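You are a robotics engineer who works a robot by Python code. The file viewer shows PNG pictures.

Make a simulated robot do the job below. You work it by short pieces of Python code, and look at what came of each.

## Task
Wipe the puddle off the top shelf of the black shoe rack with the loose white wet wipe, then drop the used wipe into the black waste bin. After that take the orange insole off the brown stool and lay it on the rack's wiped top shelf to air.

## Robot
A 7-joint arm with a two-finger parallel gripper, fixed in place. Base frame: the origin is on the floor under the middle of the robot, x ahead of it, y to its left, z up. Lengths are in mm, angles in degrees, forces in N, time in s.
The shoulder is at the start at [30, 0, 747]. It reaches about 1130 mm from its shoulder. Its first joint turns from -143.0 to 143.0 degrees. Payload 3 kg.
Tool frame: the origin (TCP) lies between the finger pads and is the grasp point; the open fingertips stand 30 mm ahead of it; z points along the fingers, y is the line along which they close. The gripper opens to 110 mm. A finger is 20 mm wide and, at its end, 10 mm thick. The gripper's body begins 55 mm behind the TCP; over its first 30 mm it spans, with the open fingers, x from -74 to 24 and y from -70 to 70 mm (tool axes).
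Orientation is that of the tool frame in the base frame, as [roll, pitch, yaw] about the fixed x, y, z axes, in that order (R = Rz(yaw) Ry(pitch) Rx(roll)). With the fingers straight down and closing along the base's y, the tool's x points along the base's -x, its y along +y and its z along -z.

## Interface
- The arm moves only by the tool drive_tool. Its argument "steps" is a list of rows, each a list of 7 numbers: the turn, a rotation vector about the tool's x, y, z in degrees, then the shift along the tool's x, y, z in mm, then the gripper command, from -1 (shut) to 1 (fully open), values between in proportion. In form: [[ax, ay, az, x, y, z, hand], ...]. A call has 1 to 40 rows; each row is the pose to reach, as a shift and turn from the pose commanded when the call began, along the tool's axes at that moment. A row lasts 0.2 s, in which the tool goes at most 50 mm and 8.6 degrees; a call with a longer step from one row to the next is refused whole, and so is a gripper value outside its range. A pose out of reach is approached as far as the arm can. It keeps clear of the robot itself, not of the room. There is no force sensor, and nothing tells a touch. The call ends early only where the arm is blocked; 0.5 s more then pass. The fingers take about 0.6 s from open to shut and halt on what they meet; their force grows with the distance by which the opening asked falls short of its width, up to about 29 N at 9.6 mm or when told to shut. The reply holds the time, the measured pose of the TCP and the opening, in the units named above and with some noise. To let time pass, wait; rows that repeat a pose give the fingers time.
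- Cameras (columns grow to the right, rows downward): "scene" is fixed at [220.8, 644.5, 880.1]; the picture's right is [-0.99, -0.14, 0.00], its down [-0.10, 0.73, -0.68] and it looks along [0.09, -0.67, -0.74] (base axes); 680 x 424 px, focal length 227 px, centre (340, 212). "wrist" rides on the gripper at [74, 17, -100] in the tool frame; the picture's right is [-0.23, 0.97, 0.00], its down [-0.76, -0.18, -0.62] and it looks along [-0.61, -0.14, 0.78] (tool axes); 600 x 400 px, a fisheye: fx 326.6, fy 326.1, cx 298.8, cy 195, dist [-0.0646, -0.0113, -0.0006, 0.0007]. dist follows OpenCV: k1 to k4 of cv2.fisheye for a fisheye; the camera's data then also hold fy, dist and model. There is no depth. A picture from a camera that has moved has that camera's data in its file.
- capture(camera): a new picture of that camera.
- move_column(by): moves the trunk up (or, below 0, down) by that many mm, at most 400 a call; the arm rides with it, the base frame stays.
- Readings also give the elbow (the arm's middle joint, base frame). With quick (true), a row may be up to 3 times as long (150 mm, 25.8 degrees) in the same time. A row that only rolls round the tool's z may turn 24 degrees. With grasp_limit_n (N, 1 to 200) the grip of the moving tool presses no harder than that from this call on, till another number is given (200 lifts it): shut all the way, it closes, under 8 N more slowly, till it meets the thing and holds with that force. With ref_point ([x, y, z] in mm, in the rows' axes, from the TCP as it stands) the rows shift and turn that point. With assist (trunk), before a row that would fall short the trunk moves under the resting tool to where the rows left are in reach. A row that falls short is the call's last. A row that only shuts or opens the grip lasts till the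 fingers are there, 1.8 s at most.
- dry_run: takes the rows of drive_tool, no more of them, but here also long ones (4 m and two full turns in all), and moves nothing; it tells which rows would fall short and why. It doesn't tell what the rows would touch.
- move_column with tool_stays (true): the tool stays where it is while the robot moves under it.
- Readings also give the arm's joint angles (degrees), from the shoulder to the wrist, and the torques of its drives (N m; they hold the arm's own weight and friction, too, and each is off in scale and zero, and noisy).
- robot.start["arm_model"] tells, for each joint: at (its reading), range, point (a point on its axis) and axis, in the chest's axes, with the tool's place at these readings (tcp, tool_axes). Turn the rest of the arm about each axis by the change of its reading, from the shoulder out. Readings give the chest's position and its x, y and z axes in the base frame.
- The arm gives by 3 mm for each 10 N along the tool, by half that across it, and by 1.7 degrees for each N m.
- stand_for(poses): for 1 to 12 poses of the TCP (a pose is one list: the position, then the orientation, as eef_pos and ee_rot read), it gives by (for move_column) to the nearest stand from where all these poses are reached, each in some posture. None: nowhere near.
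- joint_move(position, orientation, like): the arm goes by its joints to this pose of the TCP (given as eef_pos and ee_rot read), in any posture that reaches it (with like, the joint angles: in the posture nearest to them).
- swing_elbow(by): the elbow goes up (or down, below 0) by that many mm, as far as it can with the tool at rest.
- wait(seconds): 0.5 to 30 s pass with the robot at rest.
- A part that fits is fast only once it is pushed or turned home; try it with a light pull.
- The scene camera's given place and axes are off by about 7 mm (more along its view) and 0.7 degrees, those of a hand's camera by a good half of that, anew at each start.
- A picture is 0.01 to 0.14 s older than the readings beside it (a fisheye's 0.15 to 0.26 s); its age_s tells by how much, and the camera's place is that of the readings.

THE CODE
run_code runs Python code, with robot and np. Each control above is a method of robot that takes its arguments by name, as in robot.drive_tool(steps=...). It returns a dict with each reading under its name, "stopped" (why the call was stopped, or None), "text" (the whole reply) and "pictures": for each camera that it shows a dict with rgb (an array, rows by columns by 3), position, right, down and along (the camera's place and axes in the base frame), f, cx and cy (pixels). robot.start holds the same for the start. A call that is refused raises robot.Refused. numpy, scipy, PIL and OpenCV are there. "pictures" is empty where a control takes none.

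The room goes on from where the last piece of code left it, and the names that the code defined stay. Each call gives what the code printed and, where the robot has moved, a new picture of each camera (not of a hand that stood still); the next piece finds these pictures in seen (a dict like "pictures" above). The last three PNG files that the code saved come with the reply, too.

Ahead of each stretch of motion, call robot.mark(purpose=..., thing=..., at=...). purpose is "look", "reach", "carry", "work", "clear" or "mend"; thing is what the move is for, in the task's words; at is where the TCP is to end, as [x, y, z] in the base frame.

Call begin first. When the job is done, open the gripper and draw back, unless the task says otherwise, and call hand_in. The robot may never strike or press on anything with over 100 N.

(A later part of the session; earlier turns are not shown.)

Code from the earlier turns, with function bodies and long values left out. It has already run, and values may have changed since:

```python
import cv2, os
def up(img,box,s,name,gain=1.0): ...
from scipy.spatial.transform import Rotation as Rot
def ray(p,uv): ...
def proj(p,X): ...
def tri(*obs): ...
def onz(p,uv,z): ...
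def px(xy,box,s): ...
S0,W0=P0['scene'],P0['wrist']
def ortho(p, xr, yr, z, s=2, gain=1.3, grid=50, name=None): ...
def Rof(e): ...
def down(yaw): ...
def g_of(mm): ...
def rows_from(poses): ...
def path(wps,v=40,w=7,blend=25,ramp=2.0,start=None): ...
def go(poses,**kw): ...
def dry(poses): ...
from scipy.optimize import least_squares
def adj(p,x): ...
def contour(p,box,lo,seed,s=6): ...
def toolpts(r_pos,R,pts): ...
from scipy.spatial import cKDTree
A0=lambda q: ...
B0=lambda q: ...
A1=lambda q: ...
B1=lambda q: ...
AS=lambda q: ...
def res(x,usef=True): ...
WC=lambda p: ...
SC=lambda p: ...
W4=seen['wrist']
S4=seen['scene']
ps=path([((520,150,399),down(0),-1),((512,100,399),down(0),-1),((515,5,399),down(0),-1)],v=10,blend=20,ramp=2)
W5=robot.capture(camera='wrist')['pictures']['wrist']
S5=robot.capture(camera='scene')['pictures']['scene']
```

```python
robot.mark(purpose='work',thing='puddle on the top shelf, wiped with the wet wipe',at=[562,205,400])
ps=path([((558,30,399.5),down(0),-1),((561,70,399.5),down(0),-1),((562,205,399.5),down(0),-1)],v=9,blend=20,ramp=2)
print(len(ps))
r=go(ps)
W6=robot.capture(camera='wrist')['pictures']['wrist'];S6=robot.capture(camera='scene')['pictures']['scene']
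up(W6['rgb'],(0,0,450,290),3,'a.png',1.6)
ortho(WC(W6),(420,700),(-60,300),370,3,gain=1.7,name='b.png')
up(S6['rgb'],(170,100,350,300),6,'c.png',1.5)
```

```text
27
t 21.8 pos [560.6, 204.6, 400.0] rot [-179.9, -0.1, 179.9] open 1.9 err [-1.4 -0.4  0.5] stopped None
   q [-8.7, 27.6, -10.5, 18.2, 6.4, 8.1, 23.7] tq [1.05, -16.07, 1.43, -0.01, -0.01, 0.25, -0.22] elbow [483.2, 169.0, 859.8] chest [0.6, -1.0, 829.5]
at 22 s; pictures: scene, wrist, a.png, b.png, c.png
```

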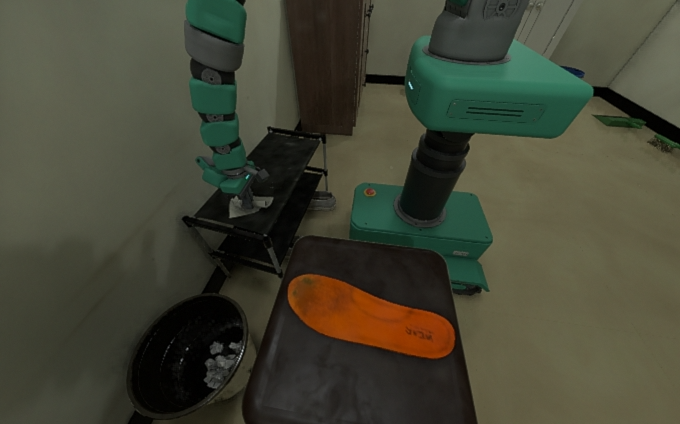

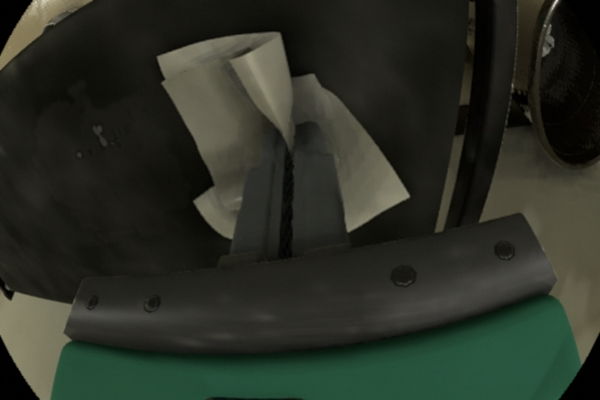

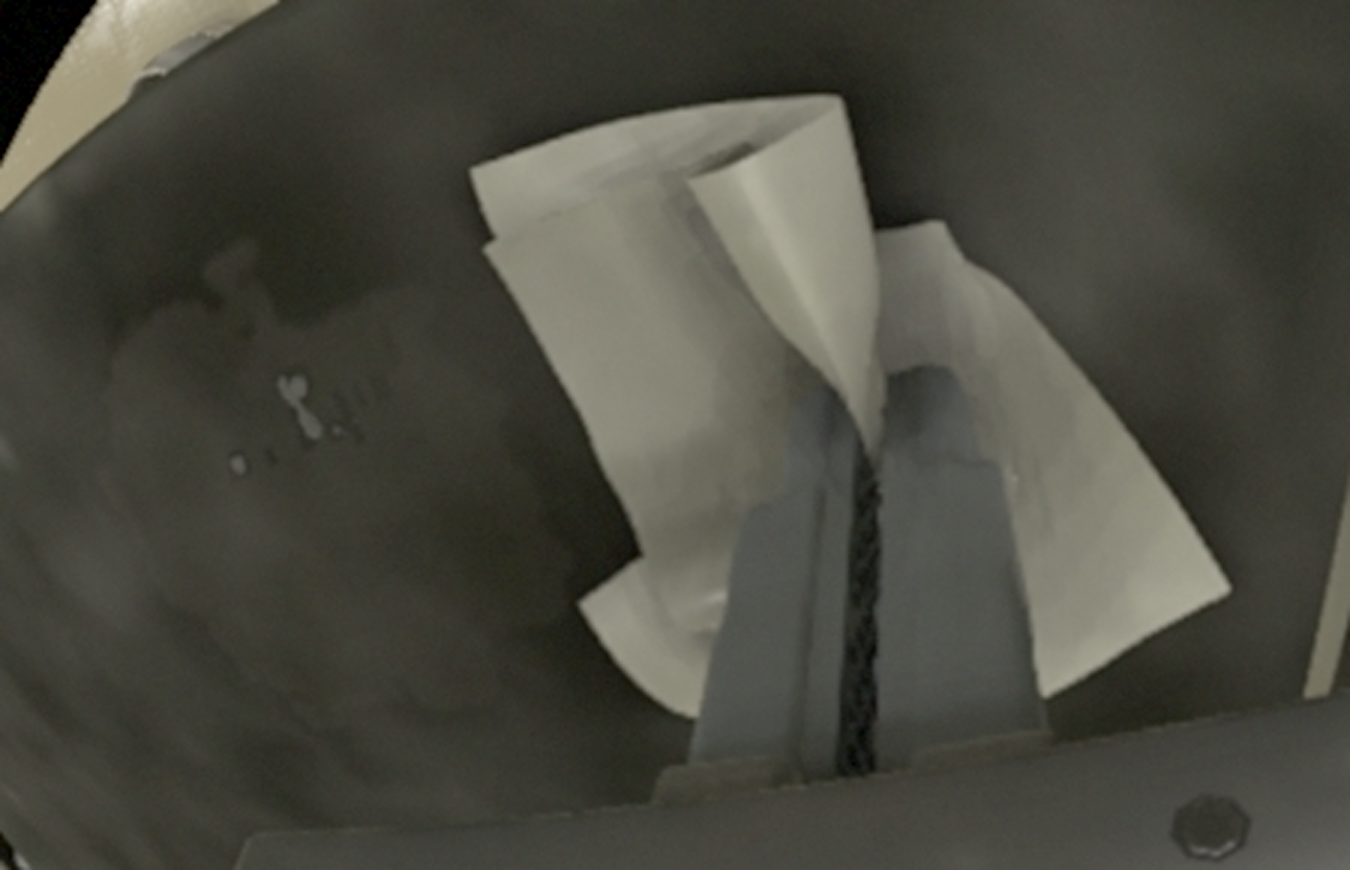

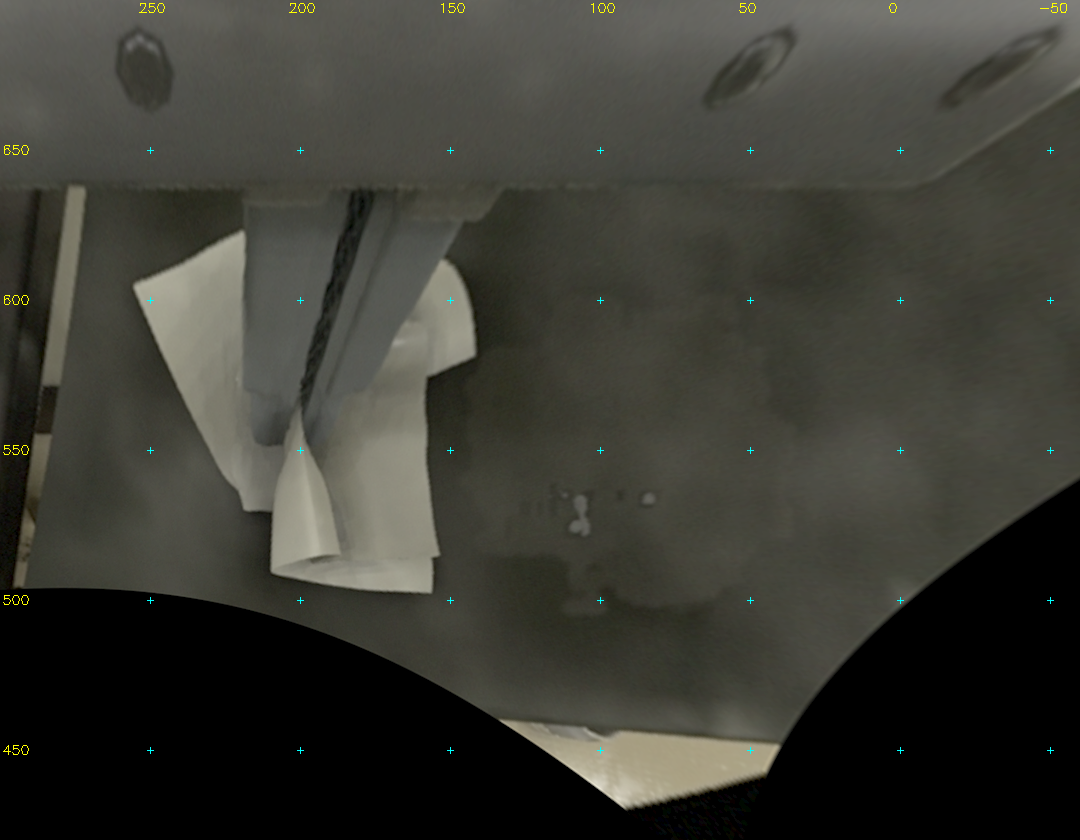

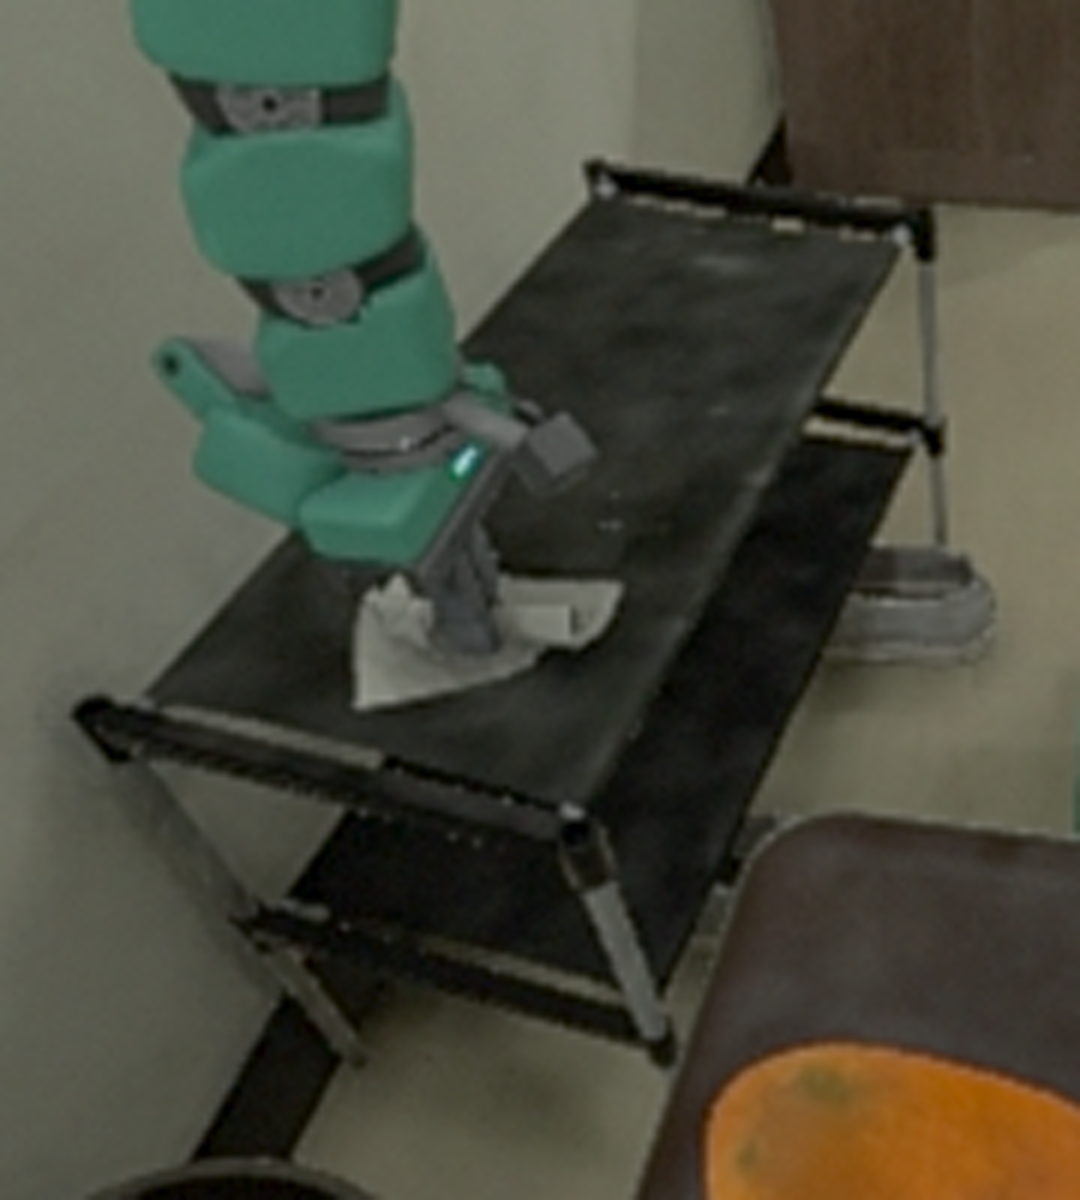

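```python
robot.mark(purpose='work',thing='last drops of the puddle, wiped with the wet wipe',at=[545,195,400])
ps=path([((568,150,399.5),down(0),-1),((568,70,399.5),down(0),-1),((545,65,399.5),down(0),-1),((543,140,399.5),down(0),-1),((545,195,399.5),down(0),-1)],v=9,blend=15,ramp=2)
print(len(ps))
r=go(ps)
W7=robot.capture(camera='wrist')['pictures']['wrist'];S7=robot.capture(camera='scene')['pictures']['scene']
up(W7['rgb'],(0,0,450,290),3,'a.png',1.6)
ortho(WC(W7),(420,700),(-60,300),370,3,gain=1.7,name='b.png')
up(S7['rgb'],(170,100,350,300),6,'c.png',1.5)
```

```text
35
t 29.1 pos [543.2, 193.8, 401.8] rot [-179.9, -0.1, 179.9] open 1.9 err [-1.8 -1.2  2.3] stopped None
   q [-9.0, 26.9, -10.5, 19.7, 9.8, 6.8, 20.7] tq [1.28, -17.51, 1.26, -0.24, 0.06, -0.14, -0.15] elbow [477.2, 170.2, 868.3] chest [0.6, -1.0, 829.5]
at 29 s; pictures: scene, wrist, a.png, b.png, c.png
```

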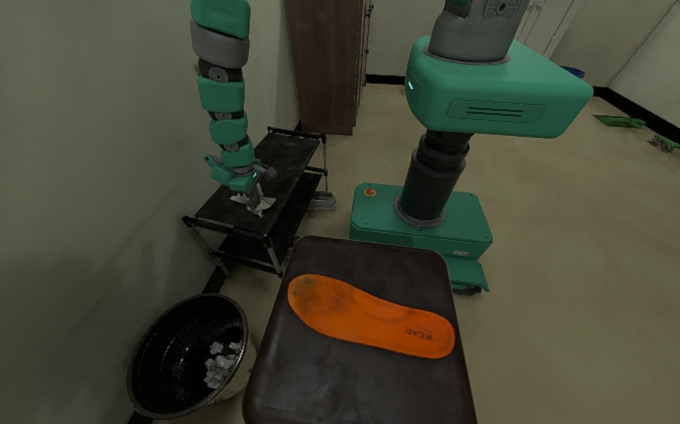

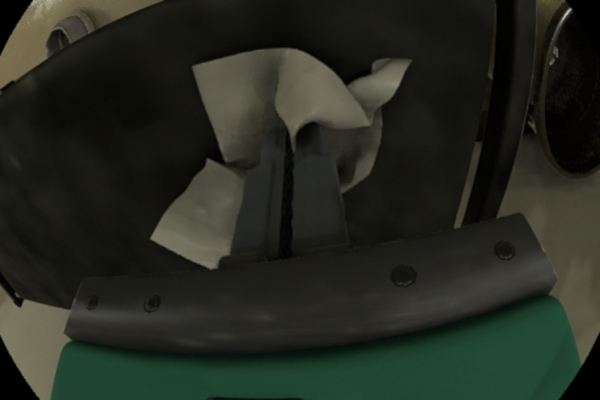

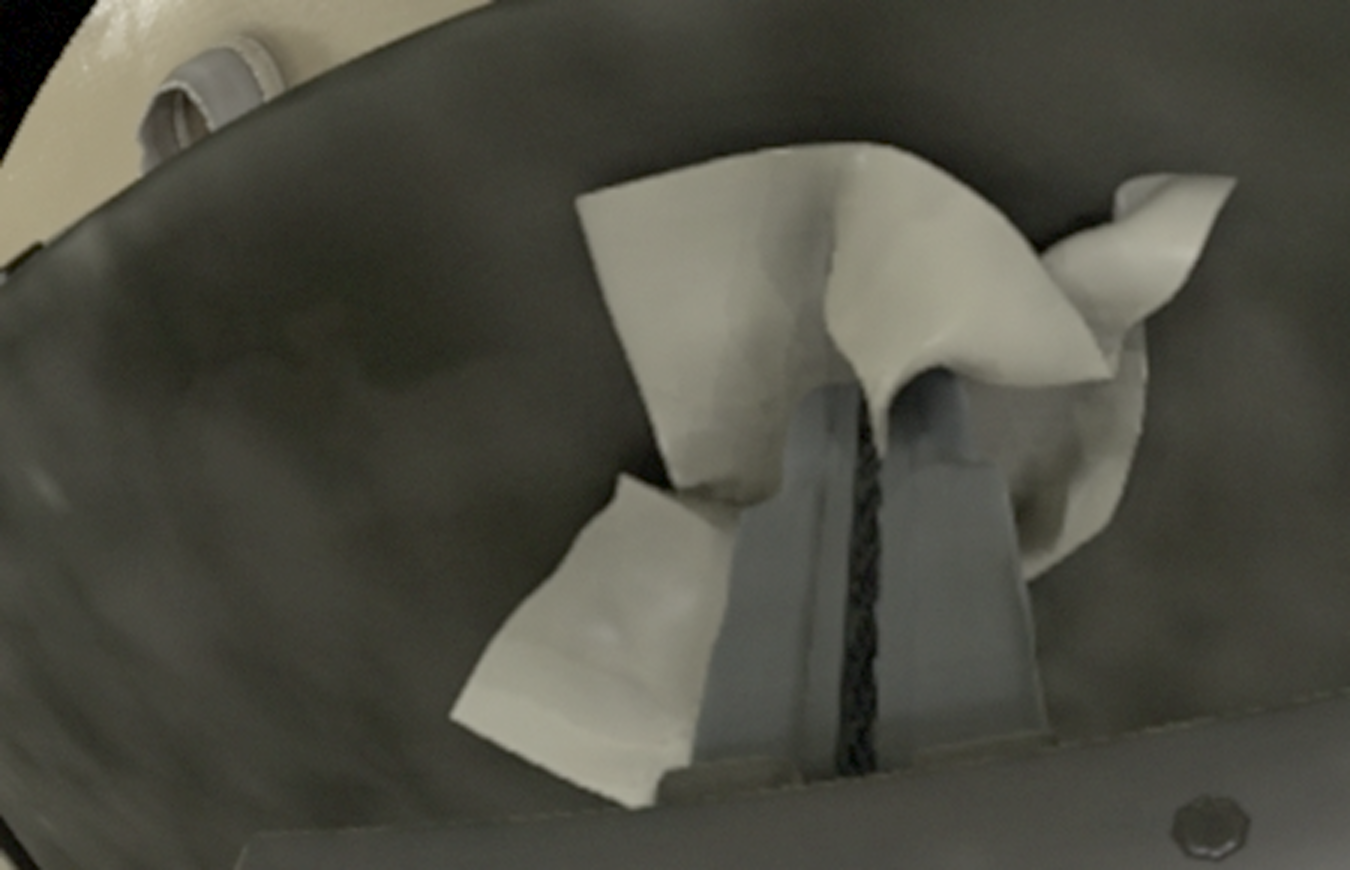

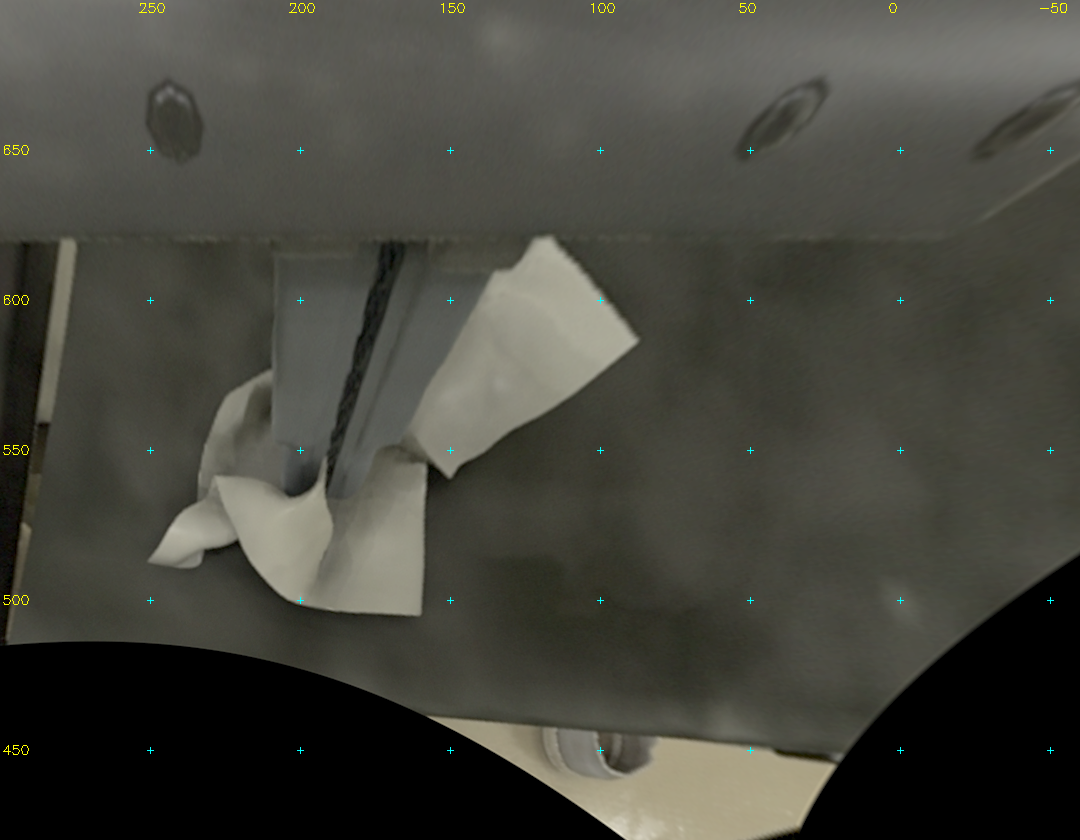

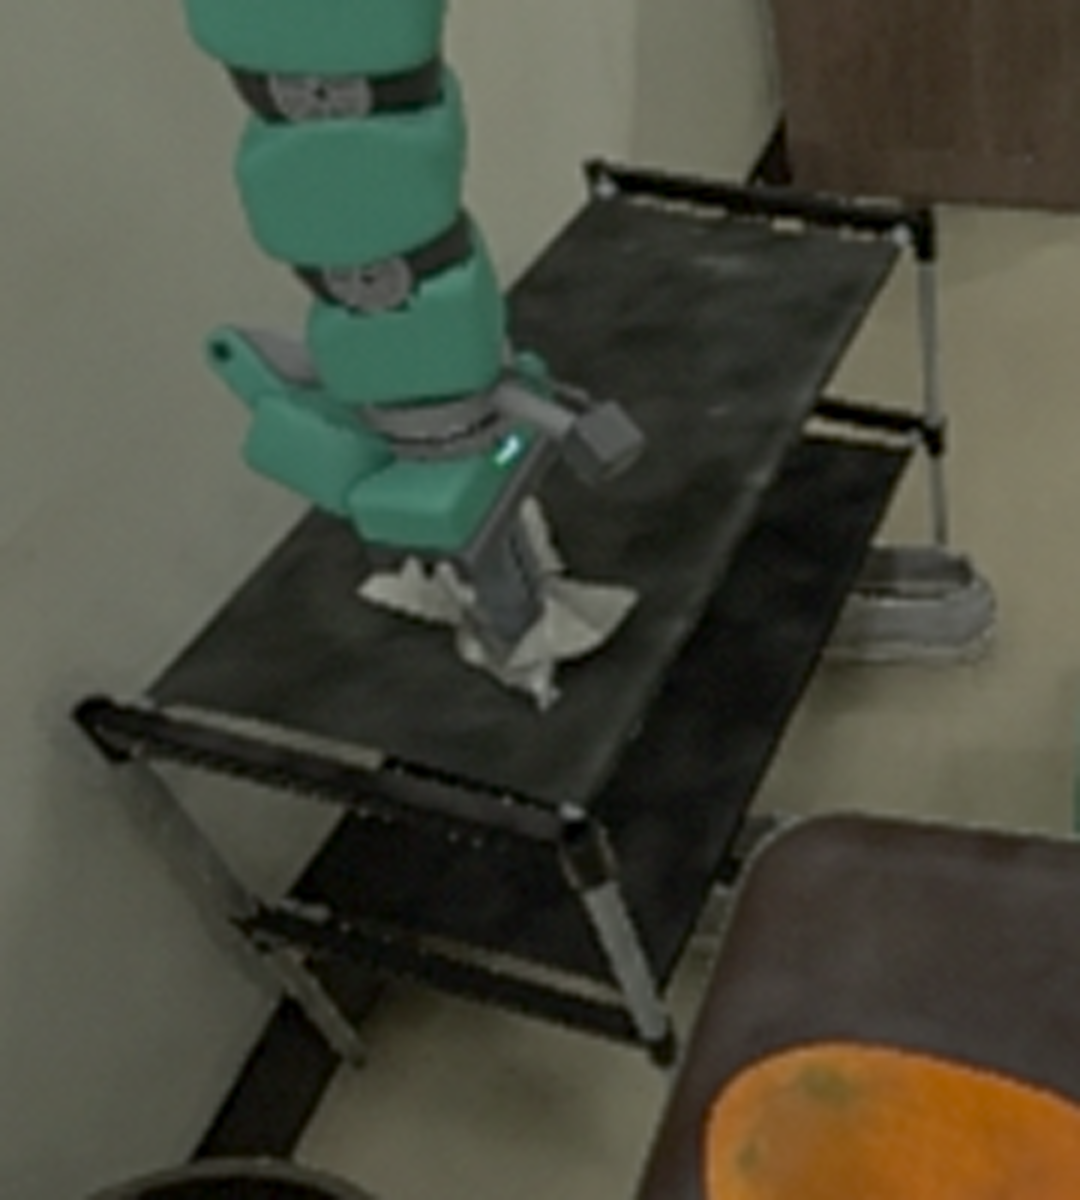

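```python
rs=[px(q,(110,220),4) for q in[(400,292),(500,325),(548,420),(550,500),(505,610),(420,715),(300,785),(220,798),(120,770),(68,660),(85,540),(160,420),(280,330)]]
rw=[px(q,(400,0),7) for q in[(420,20),(430,180),(480,315),(600,465),(800,535),(960,470),(1060,300),(1075,180),(1030,10)]]
def f(x):
    return [np.linalg.norm(onz(c,u,x[2])[:2]-x[:2])-x[3] for c,us in((SC(S0),rs),(WC(W0),rw)) for u in us]
s=least_squares(f,[580,550,300,130]);print(s.x,np.round(s.fun,1));BIN=s.x
for z in(450,500,550,600,650):
    a=onz(SC(S0),px((711,270),(110,220),4),z);b=onz(SC(S0),px((1382,480),(110,220),4),z)
    print(z,'toe',a,'heel',b,'len',round(np.linalg.norm(a-b)),'stool',[onz(SC(S0),px(q,(110,220),4),z)[:2] for q in[(770,62),(1330,130),(530,760)]])
```

```text
[595.4 563.5 246.8 133.9] [-0.5 -2.4 -2.5  1.9  1.8  2.3 -0.6 -2.8 -2.6 -2.4  1.4  2.4 -2.2 -1.2
  1.2  1.9  1.9 -0.4 -1.3  0.6  3.6 -0.2]
450 toe [347.6 468.4 450. ] heel [ 41.3 516.2 450. ] len 310 stool [array([351.2, 341.8]), array([ 35.9, 341.7]), array([357.1, 651.9])]
500 toe [332.7 488.9 500. ] heel [ 62.3 531.1 500. ] len 274 stool [array([335.9, 377.2]), array([ 57.6, 377.1]), array([341.1, 650.9])]
550 toe [317.8 509.4 550. ] heel [ 83.4 546.  550. ] len 237 stool [array([320.6, 412.5]), array([ 79.2, 412.4]), array([325.1, 649.8])]
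600 toe [302.9 529.9 600. ] heel [104.4 560.9 600. ] len 201 stool [array([305.3, 447.9]), array([100.9, 447.8]), array([309.1, 648.8])]
650 toe [288.1 550.5 650. ] heel [125.5 575.9 650. ] len 165 stool [array([290. , 483.3]), array([122.6, 483.2]), array([293.1, 647.8])]
at 29 s; pictures: none, as the robot has not moved
```

```python
o,d=ray(SC(S7),px((208,348),(170,100),6));print('motor tip',o+d*(194-o[1])/d[1])
ps=path([((548,205,560),down(0),-1),((575,400,570),down(10),-1),((588,555,500),down(18),-1),((588,558,345),down(20),-1)],v=40,blend=60,ramp=2.5)
print(len(ps));d=dry(ps)
if 'every row is in reach' in d['text']:
    robot.mark(purpose='carry',thing='used wet wipe to the black waste bin',at=[588,558,345])
    r=go(ps)
    W8=robot.capture(camera='wrist')['pictures']['wrist'];S8=robot.capture(camera='scene')['pictures']['scene']
    up(S8['rgb'],(170,100,350,300),6,'c.png',1.5)
    up(S8['rgb'],(60,200,300,424),5,'b.png',1.5)
```

```text
motor tip [641.8 194.  533.1]
20
would fall short: row 15, 16, 17, 18, 19, 20 (row 15: joint 2 at its end (1 is at the shoulder); short by 31.0 mm and 1.0 degrees; no clear posture reaches the last pose from here; with assist the robot looks for a place from which the rows are in reach)
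at 29 s; pictures: scene, wrist
```

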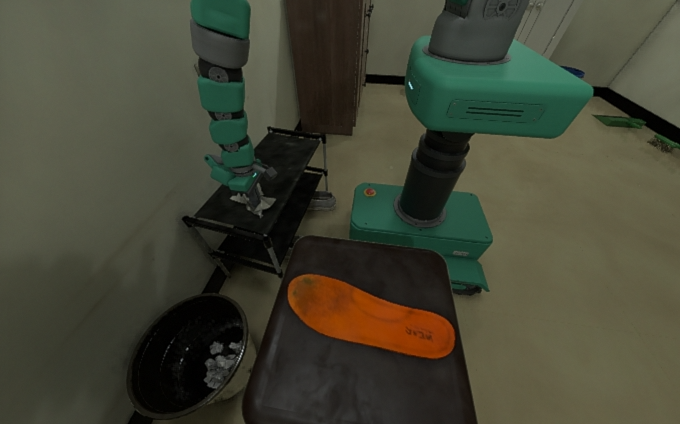

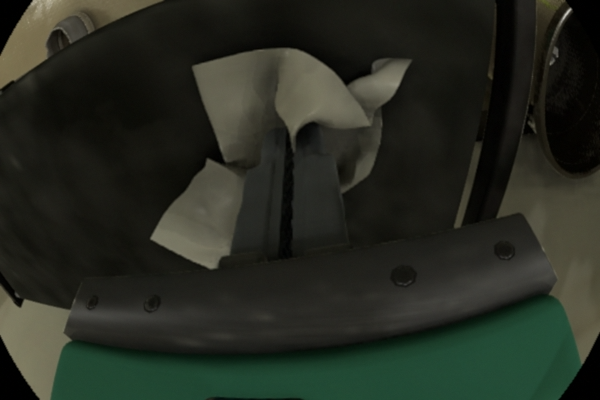

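```python
def lean(yaw,t,az=43):
    ax=np.array([np.sin(np.radians(az)),-np.cos(np.radians(az)),0])
    return Rot.from_rotvec(np.radians(t)*ax)*down(yaw)
print(lean(20,25).apply([0,0,1]))
for t,z in[(20,370),(25,350),(30,345),(35,330)]:
    R=lean(20,t);tip=np.array([590,560,z-30]);P=tip-R.apply([0,0,30])
    ps=path([((548,205,560),down(0),-1),((560,400,560),lean(10,t*.45),-1),((P[0]-10,P[1]-20,480),lean(18,t*.85),-1),(P,R,-1)],v=40,blend=60,ramp=2.5)
    print(t,z,P,len(ps));dry(ps)
```

```text
[ 0.3  0.3 -0.9]
20 370 [582.5 553.  368.2] 19
every row is in reach
25 350 [580.7 551.4 347.2] 19
every row is in reach
30 345 [579.  549.8 341. ] 19
every row is in reach
35 330 [577.4 548.3 324.6] 20
every row is in reach
at 29 s; pictures: scene, wrist
```

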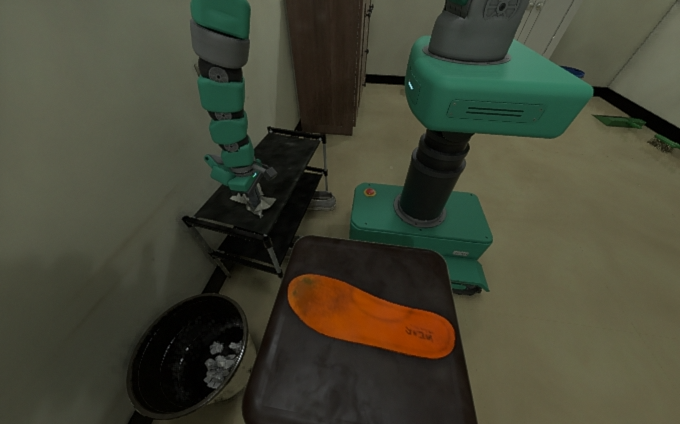

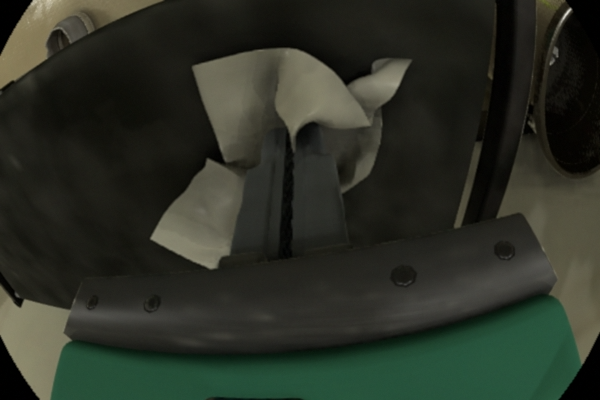

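```python
t=25;R=lean(25,t);P=np.array([592,562,318])-R.apply([0,0,30])
ps=path([((548,205,560),down(0),-1),((560,400,560),lean(12,t*.45),-1),((P[0]-10,P[1]-20,480),lean(22,t*.85),-1),(P,R,-1)],v=38,blend=60,ramp=2.5)
print(len(ps));d=dry(ps)
if 'every row is in reach' in d['text']:
    robot.mark(purpose='carry',thing='used wet wipe to the black waste bin',at=[round(float(v)) for v in P])
    r=go(ps)
    W8=robot.capture(camera='wrist')['pictures']['wrist'];S8=robot.capture(camera='scene')['pictures']['scene']
    up(S8['rgb'],(170,100,350,300),6,'c.png',1.5)
    up(S8['rgb'],(60,200,300,424),5,'b.png',1.5)
```

```text
20
every row is in reach
t 34.2 pos [581.3, 552.5, 346.7] rot [172.0, 23.8, -156.7] open 1.9 err [-1.4 -0.9  1.5] stopped None
   q [-43.3, 37.4, -1.4, 3.7, -5.1, 9.3, 24.5] tq [1.12, -21.13, -0.03, -2.96, -0.13, -0.33, -0.17] elbow [381.1, 354.2, 718.6] chest [0.5, -0.9, 829.4]
at 34 s; pictures: scene, wrist, c.png, b.png
```

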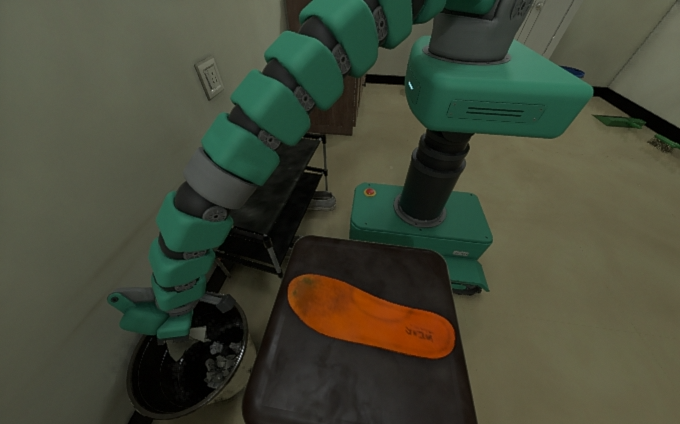

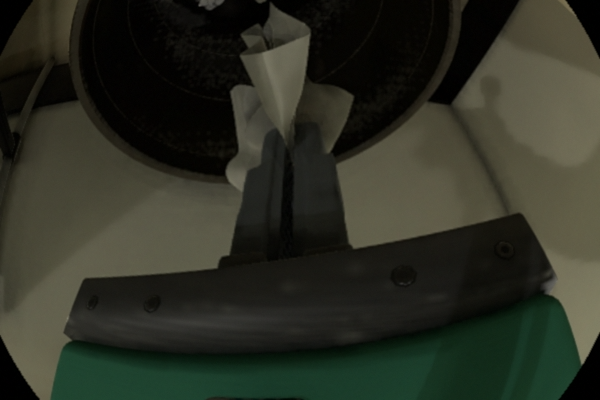

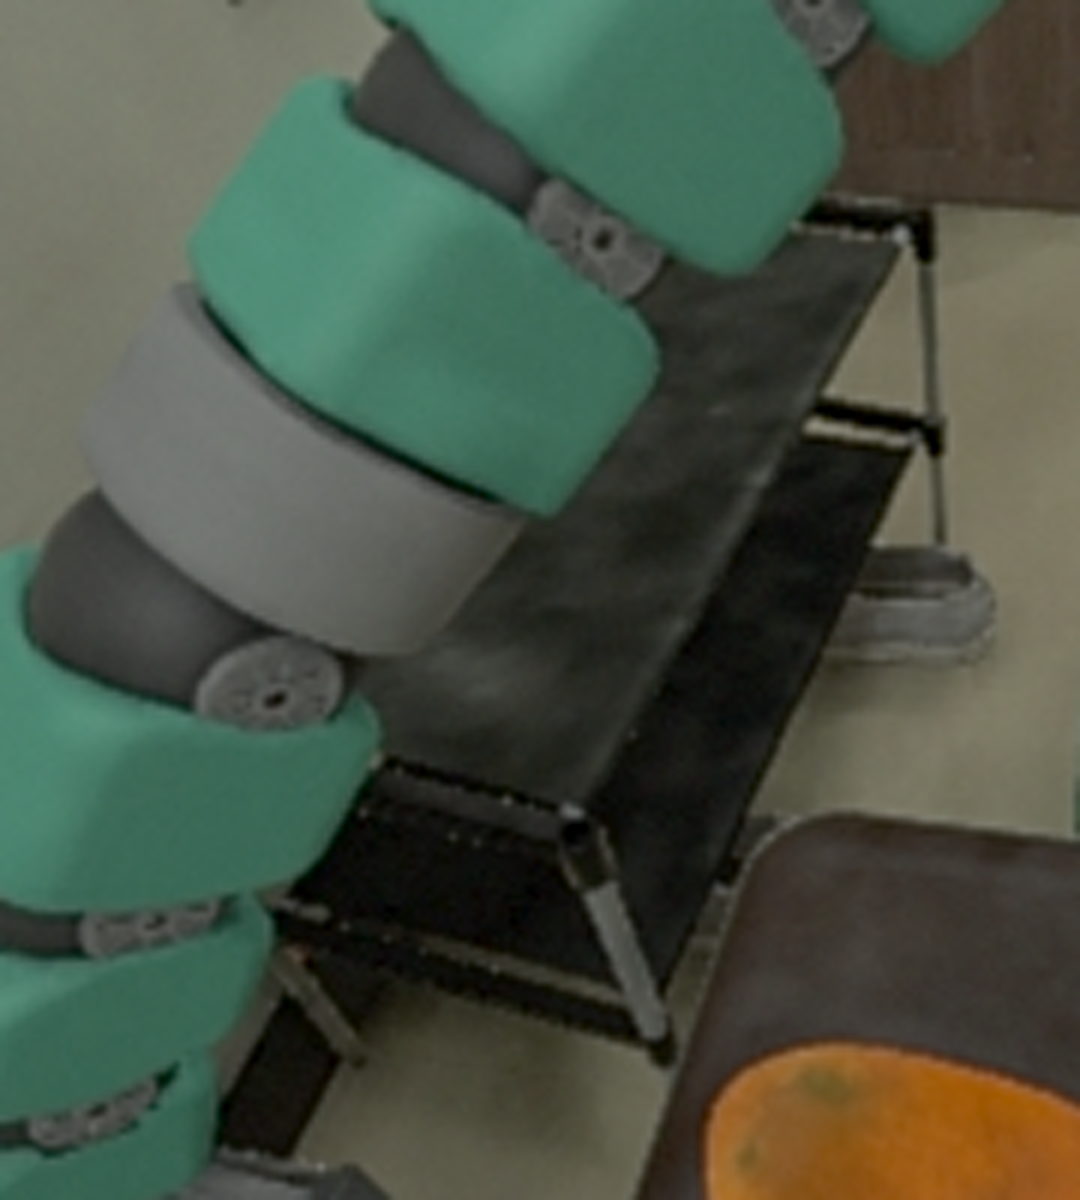

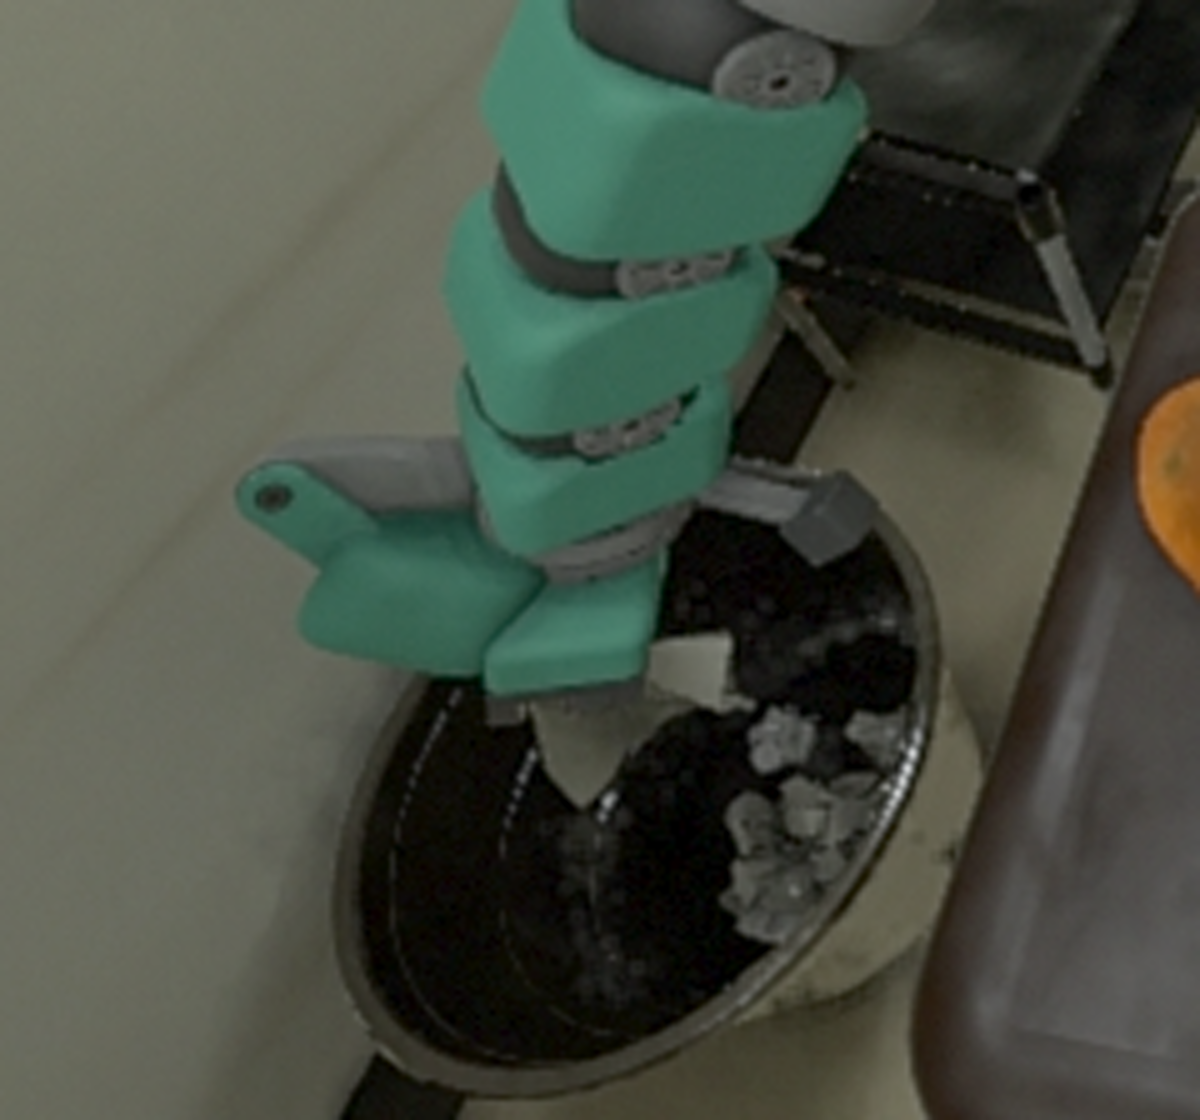

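```python
P2=P+np.array([-17,-6,-8])
ps=[(P+(P2-P)*.4,R,-1),(P+(P2-P)*.85,R,-1),(P2,R,-1),(P2,R,1),(P2,R,1),(P2,R,1)]
d=dry(ps)
if 'every row is in reach' in d['text']:
    robot.mark(purpose='clear',thing='used wet wipe, dropped into the black waste bin',at=[round(float(v)) for v in P2])
    r=go(ps)
    W9=robot.capture(camera='wrist')['pictures']['wrist'];S9=robot.capture(camera='scene')['pictures']['scene']
    up(S9['rgb'],(60,200,300,424),5,'b.png',1.5)
```

```text
every row is in reach
t 36.8 pos [565.9, 544.7, 338.3] rot [171.7, 23.6, -156.8] open 110.3 err [ 0.2 -2.7  1.1] stopped None
   q [-44.2, 36.6, -1.1, 5.8, -5.3, 7.4, 25.7] tq [1.49, -20.4, -0.31, -2.9, -0.12, -0.49, -0.17] elbow [378.7, 359.2, 724.6] chest [0.5, -0.9, 829.3]
at 37 s; pictures: scene, wrist, b.png
```

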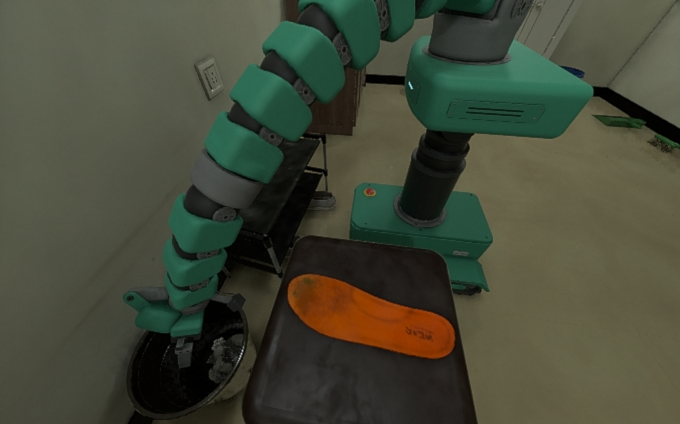

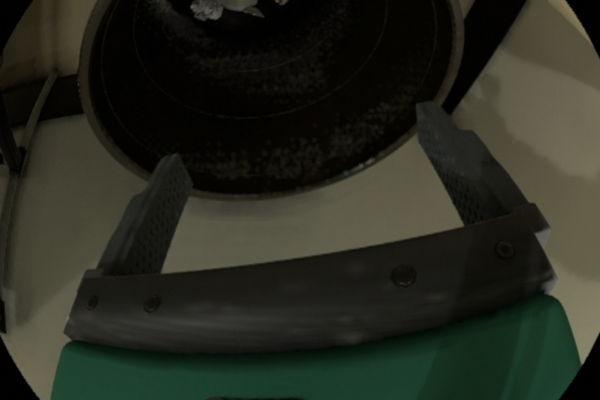

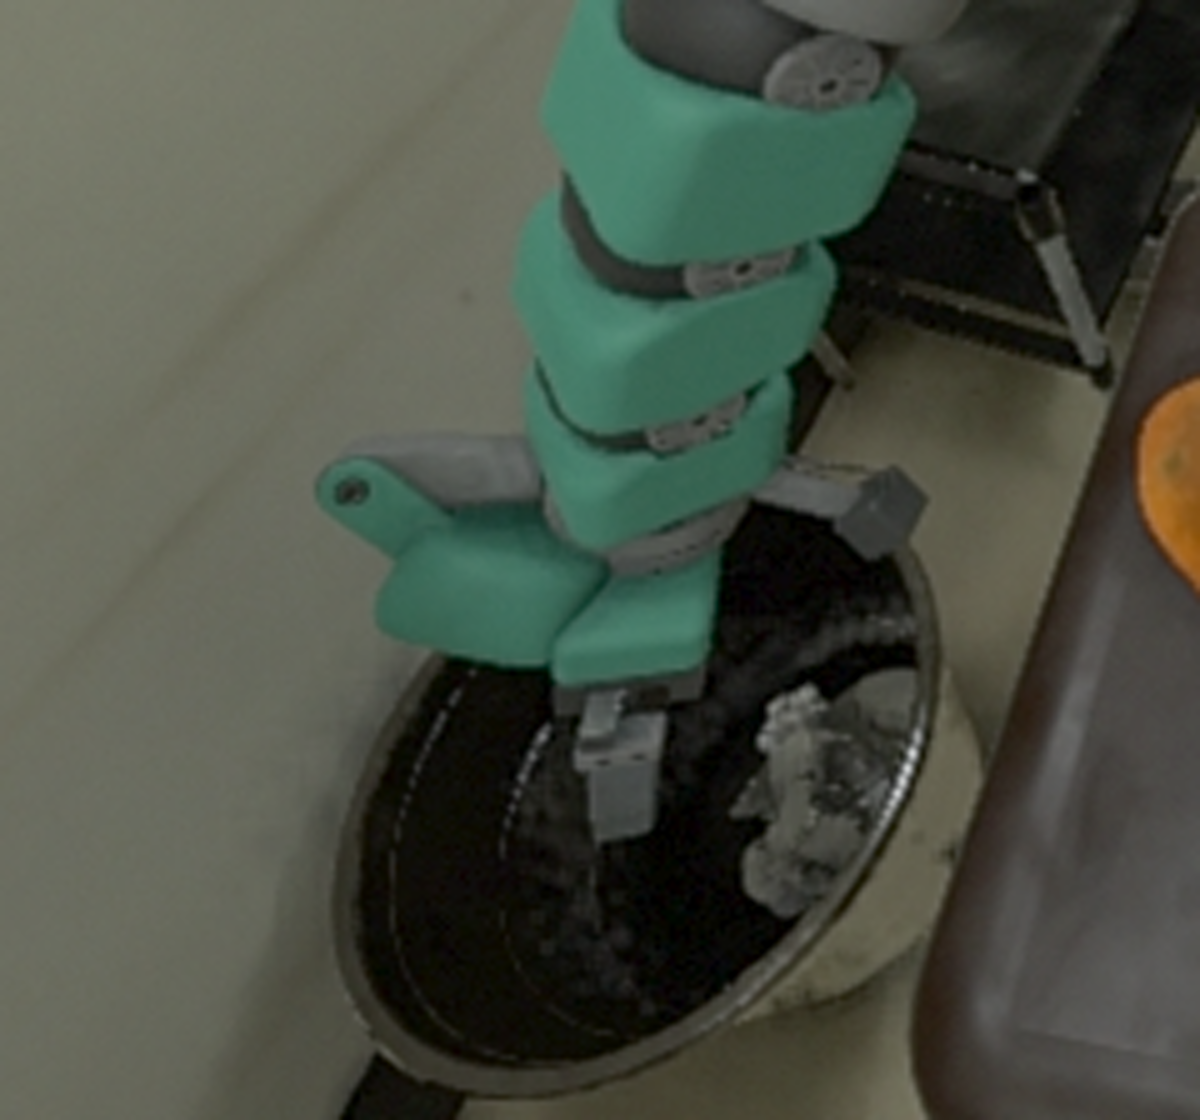

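```python
ortho(SC(S0),(20,380),(360,660),500,3,gain=1.4,name='a.png')
ps=path([((545,520,480),lean(18,18),1),((490,510,650),lean(8,8),1),((330,515,670),down(-4),1),((185,520,640),down(-9),1)],v=45,blend=70,ramp=2.5)
print(len(ps));d=dry(ps)
for q in ps: print(q[0])
```

```text
17
every row is in reach
[564.5 545.7 345.7]
[560.8 540.8 371.3]
[554.9 533.1 411.7]
[548.  525.5 454.2]
[538.5 519.9 496.4]
[526.1 516.7 538.2]
[512.6 514.1 579.6]
[496.7 512.  618.3]
[470.8 511.1 645. ]
[432.4 511.8 656.5]
[389.5 513.1 662.3]
[346.1 514.5 665.6]
[303.  515.9 663. ]
[260.  517.4 655.4]
[219.3 518.8 647.1]
[193.6 519.7 641.8]
[185. 520. 640.]
at 37 s; pictures: scene, wrist, a.png
```

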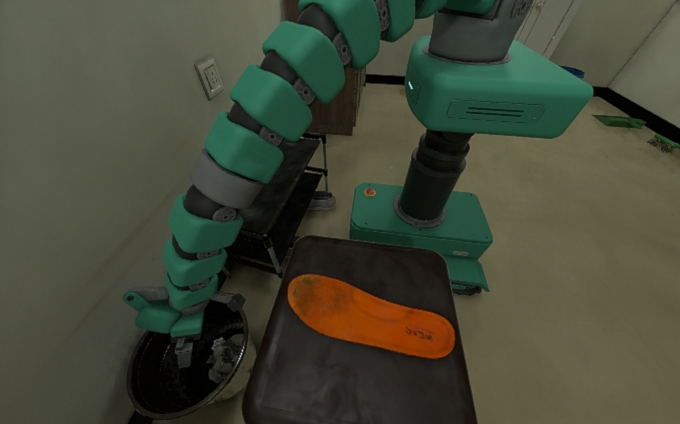

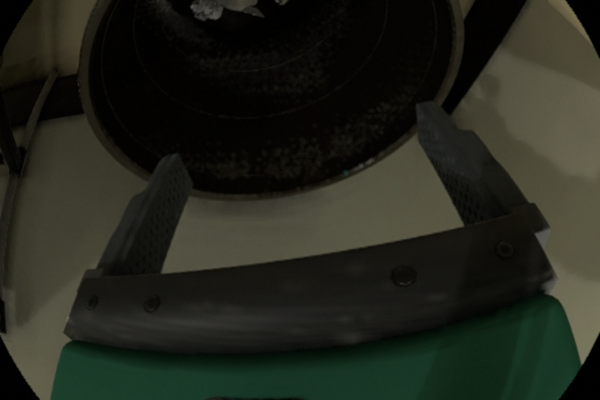

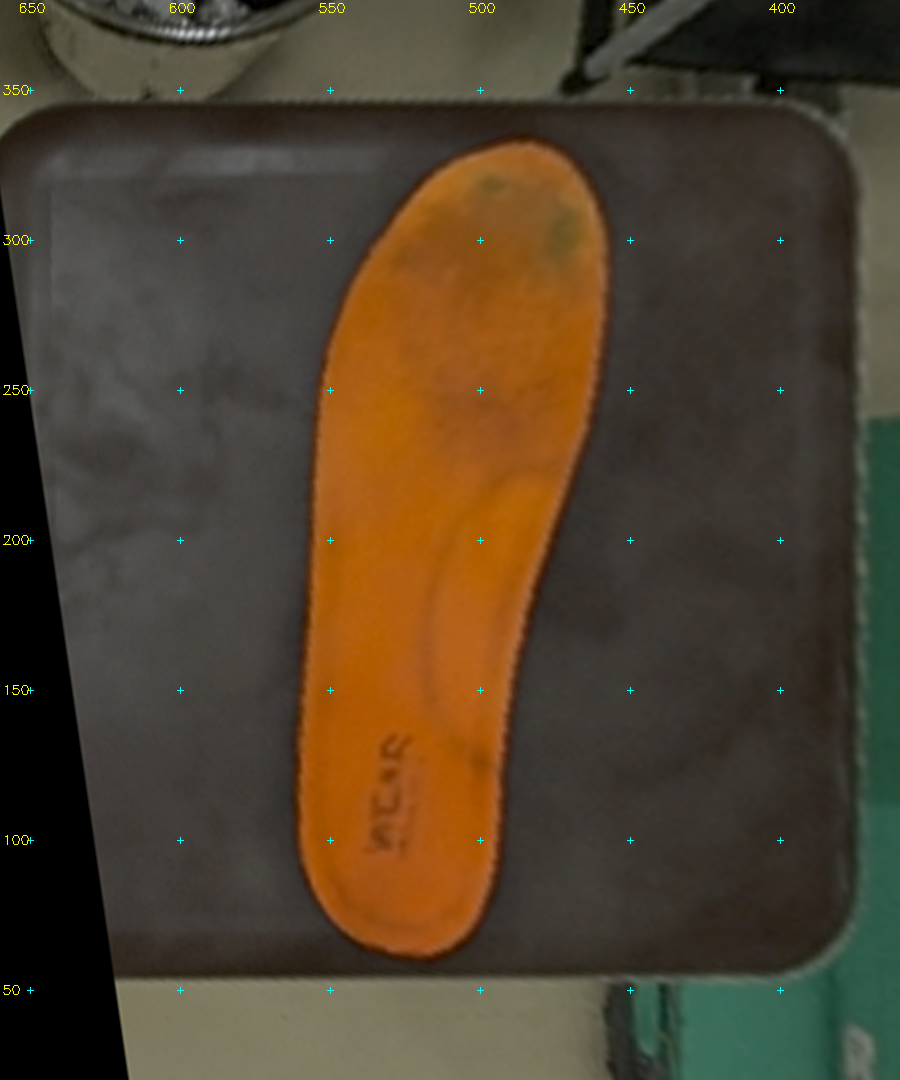

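```python
ps=path([((545,520,480),lean(18,18),1),((490,510,640),lean(8,8),1),((330,515,660),down(-4),1),((178,518,620),down(-8),g_of(100))],v=45,blend=70,ramp=2.5)
robot.mark(purpose='reach',thing='orange insole',at=[178,520,525])
r=go(ps)
```

```text
t 41.1 pos [179.6, 516.3, 619.9] rot [-179.8, -0.3, 171.9] open 100.1 err [ 1.6 -1.7 -0.1] stopped None
   q [-68.2, 16.6, -7.1, 24.2, 16.9, 11.3, 72.8] tq [1.65, -17.97, 2.0, -0.92, -0.15, 0.09, -0.21] elbow [131.7, 413.1, 1064.2] chest [0.2, -0.9, 829.1]
at 41 s; pictures: scene, wrist
```

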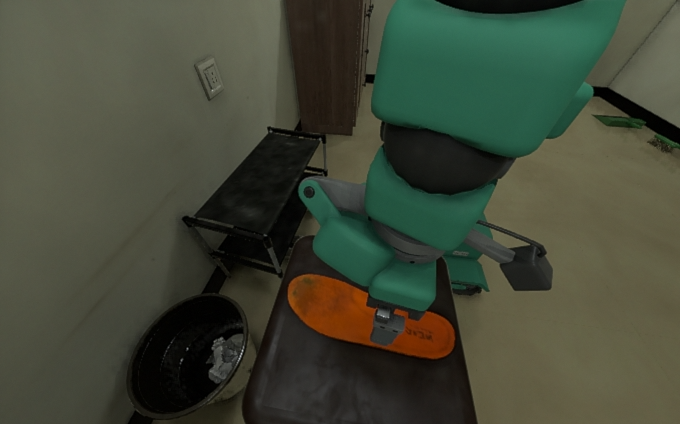

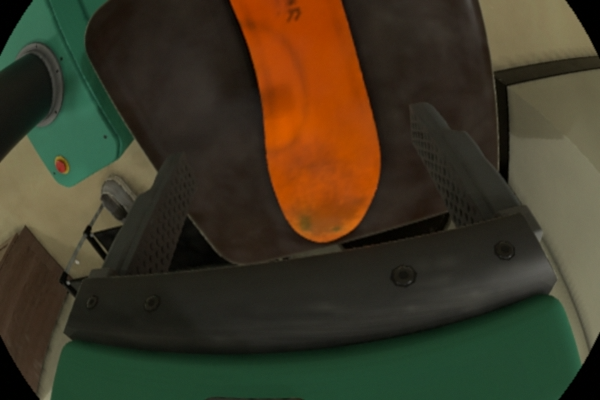

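```python
W10=seen['wrist'];S10=seen['scene'];r10=r
up(S10['rgb'],(170,100,350,300),6,'c.png',1.5)
up(W10['rgb'],(180,0,440,270),4,'a.png',1.3)
up(S0['rgb'],(275,260,470,370),8,'b.png',1.3)
def ocontour(p,s=4):
    im=cv2.resize(p['rgb'].astype(np.float32),None,fx=s,fy=s,interpolation=cv2.INTER_CUBIC)
    g=cv2.GaussianBlur(im[:,:,0]-im[:,:,2],(0,0),2)
    m=(g>0.42*np.percentile(g[g>60],50)).astype(np.uint8)
    n,lab,st,_=cv2.connectedComponentsWithStats(m)
    best=max(range(1,n),key=lambda i:(g[lab==i]>90).sum() if st[i,4]>500 else 0)
    c=max(cv2.findContours((lab==best).astype(np.uint8),cv2.RETR_EXTERNAL,cv2.CHAIN_APPROX_NONE)[0],key=len)[:,0,:]
    return np.array([px(q,(0,0),s) for q in c])
iS=ocontour(S0);iW=ocontour(W10);iW=iW[iW[:,1]>2][::20]
print(iS.min(0),iS.max(0),iW.min(0),iW.max(0))
for z in np.arange(480,525,3.):
    T=cKDTree(np.array([onz(SC(S0),u,z)[:2] for u in iS]))
    d=T.query(np.array([onz(WC(W10),u,z)[:2] for u in iW]))[0];print(z,round(d.mean(),2),round(d.max(),2))
```

```text
[287.1 273.6] [454.9 358.4] [229.9   2.1] [380.4 242.1]
480.0 11.31 24.01
483.0 10.25 21.74
486.0 9.2 19.47
489.0 8.14 17.19
492.0 7.09 14.92
495.0 6.04 12.64
498.0 5.0 10.37
501.0 3.97 8.1
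504.0 2.93 5.82
507.0 1.93 3.55
510.0 0.95 2.02
513.0 0.62 1.48
516.0 1.2 3.51
519.0 1.99 5.78
522.0 2.95 7.99
at 41 s; pictures: c.png, a.png, b.png
```

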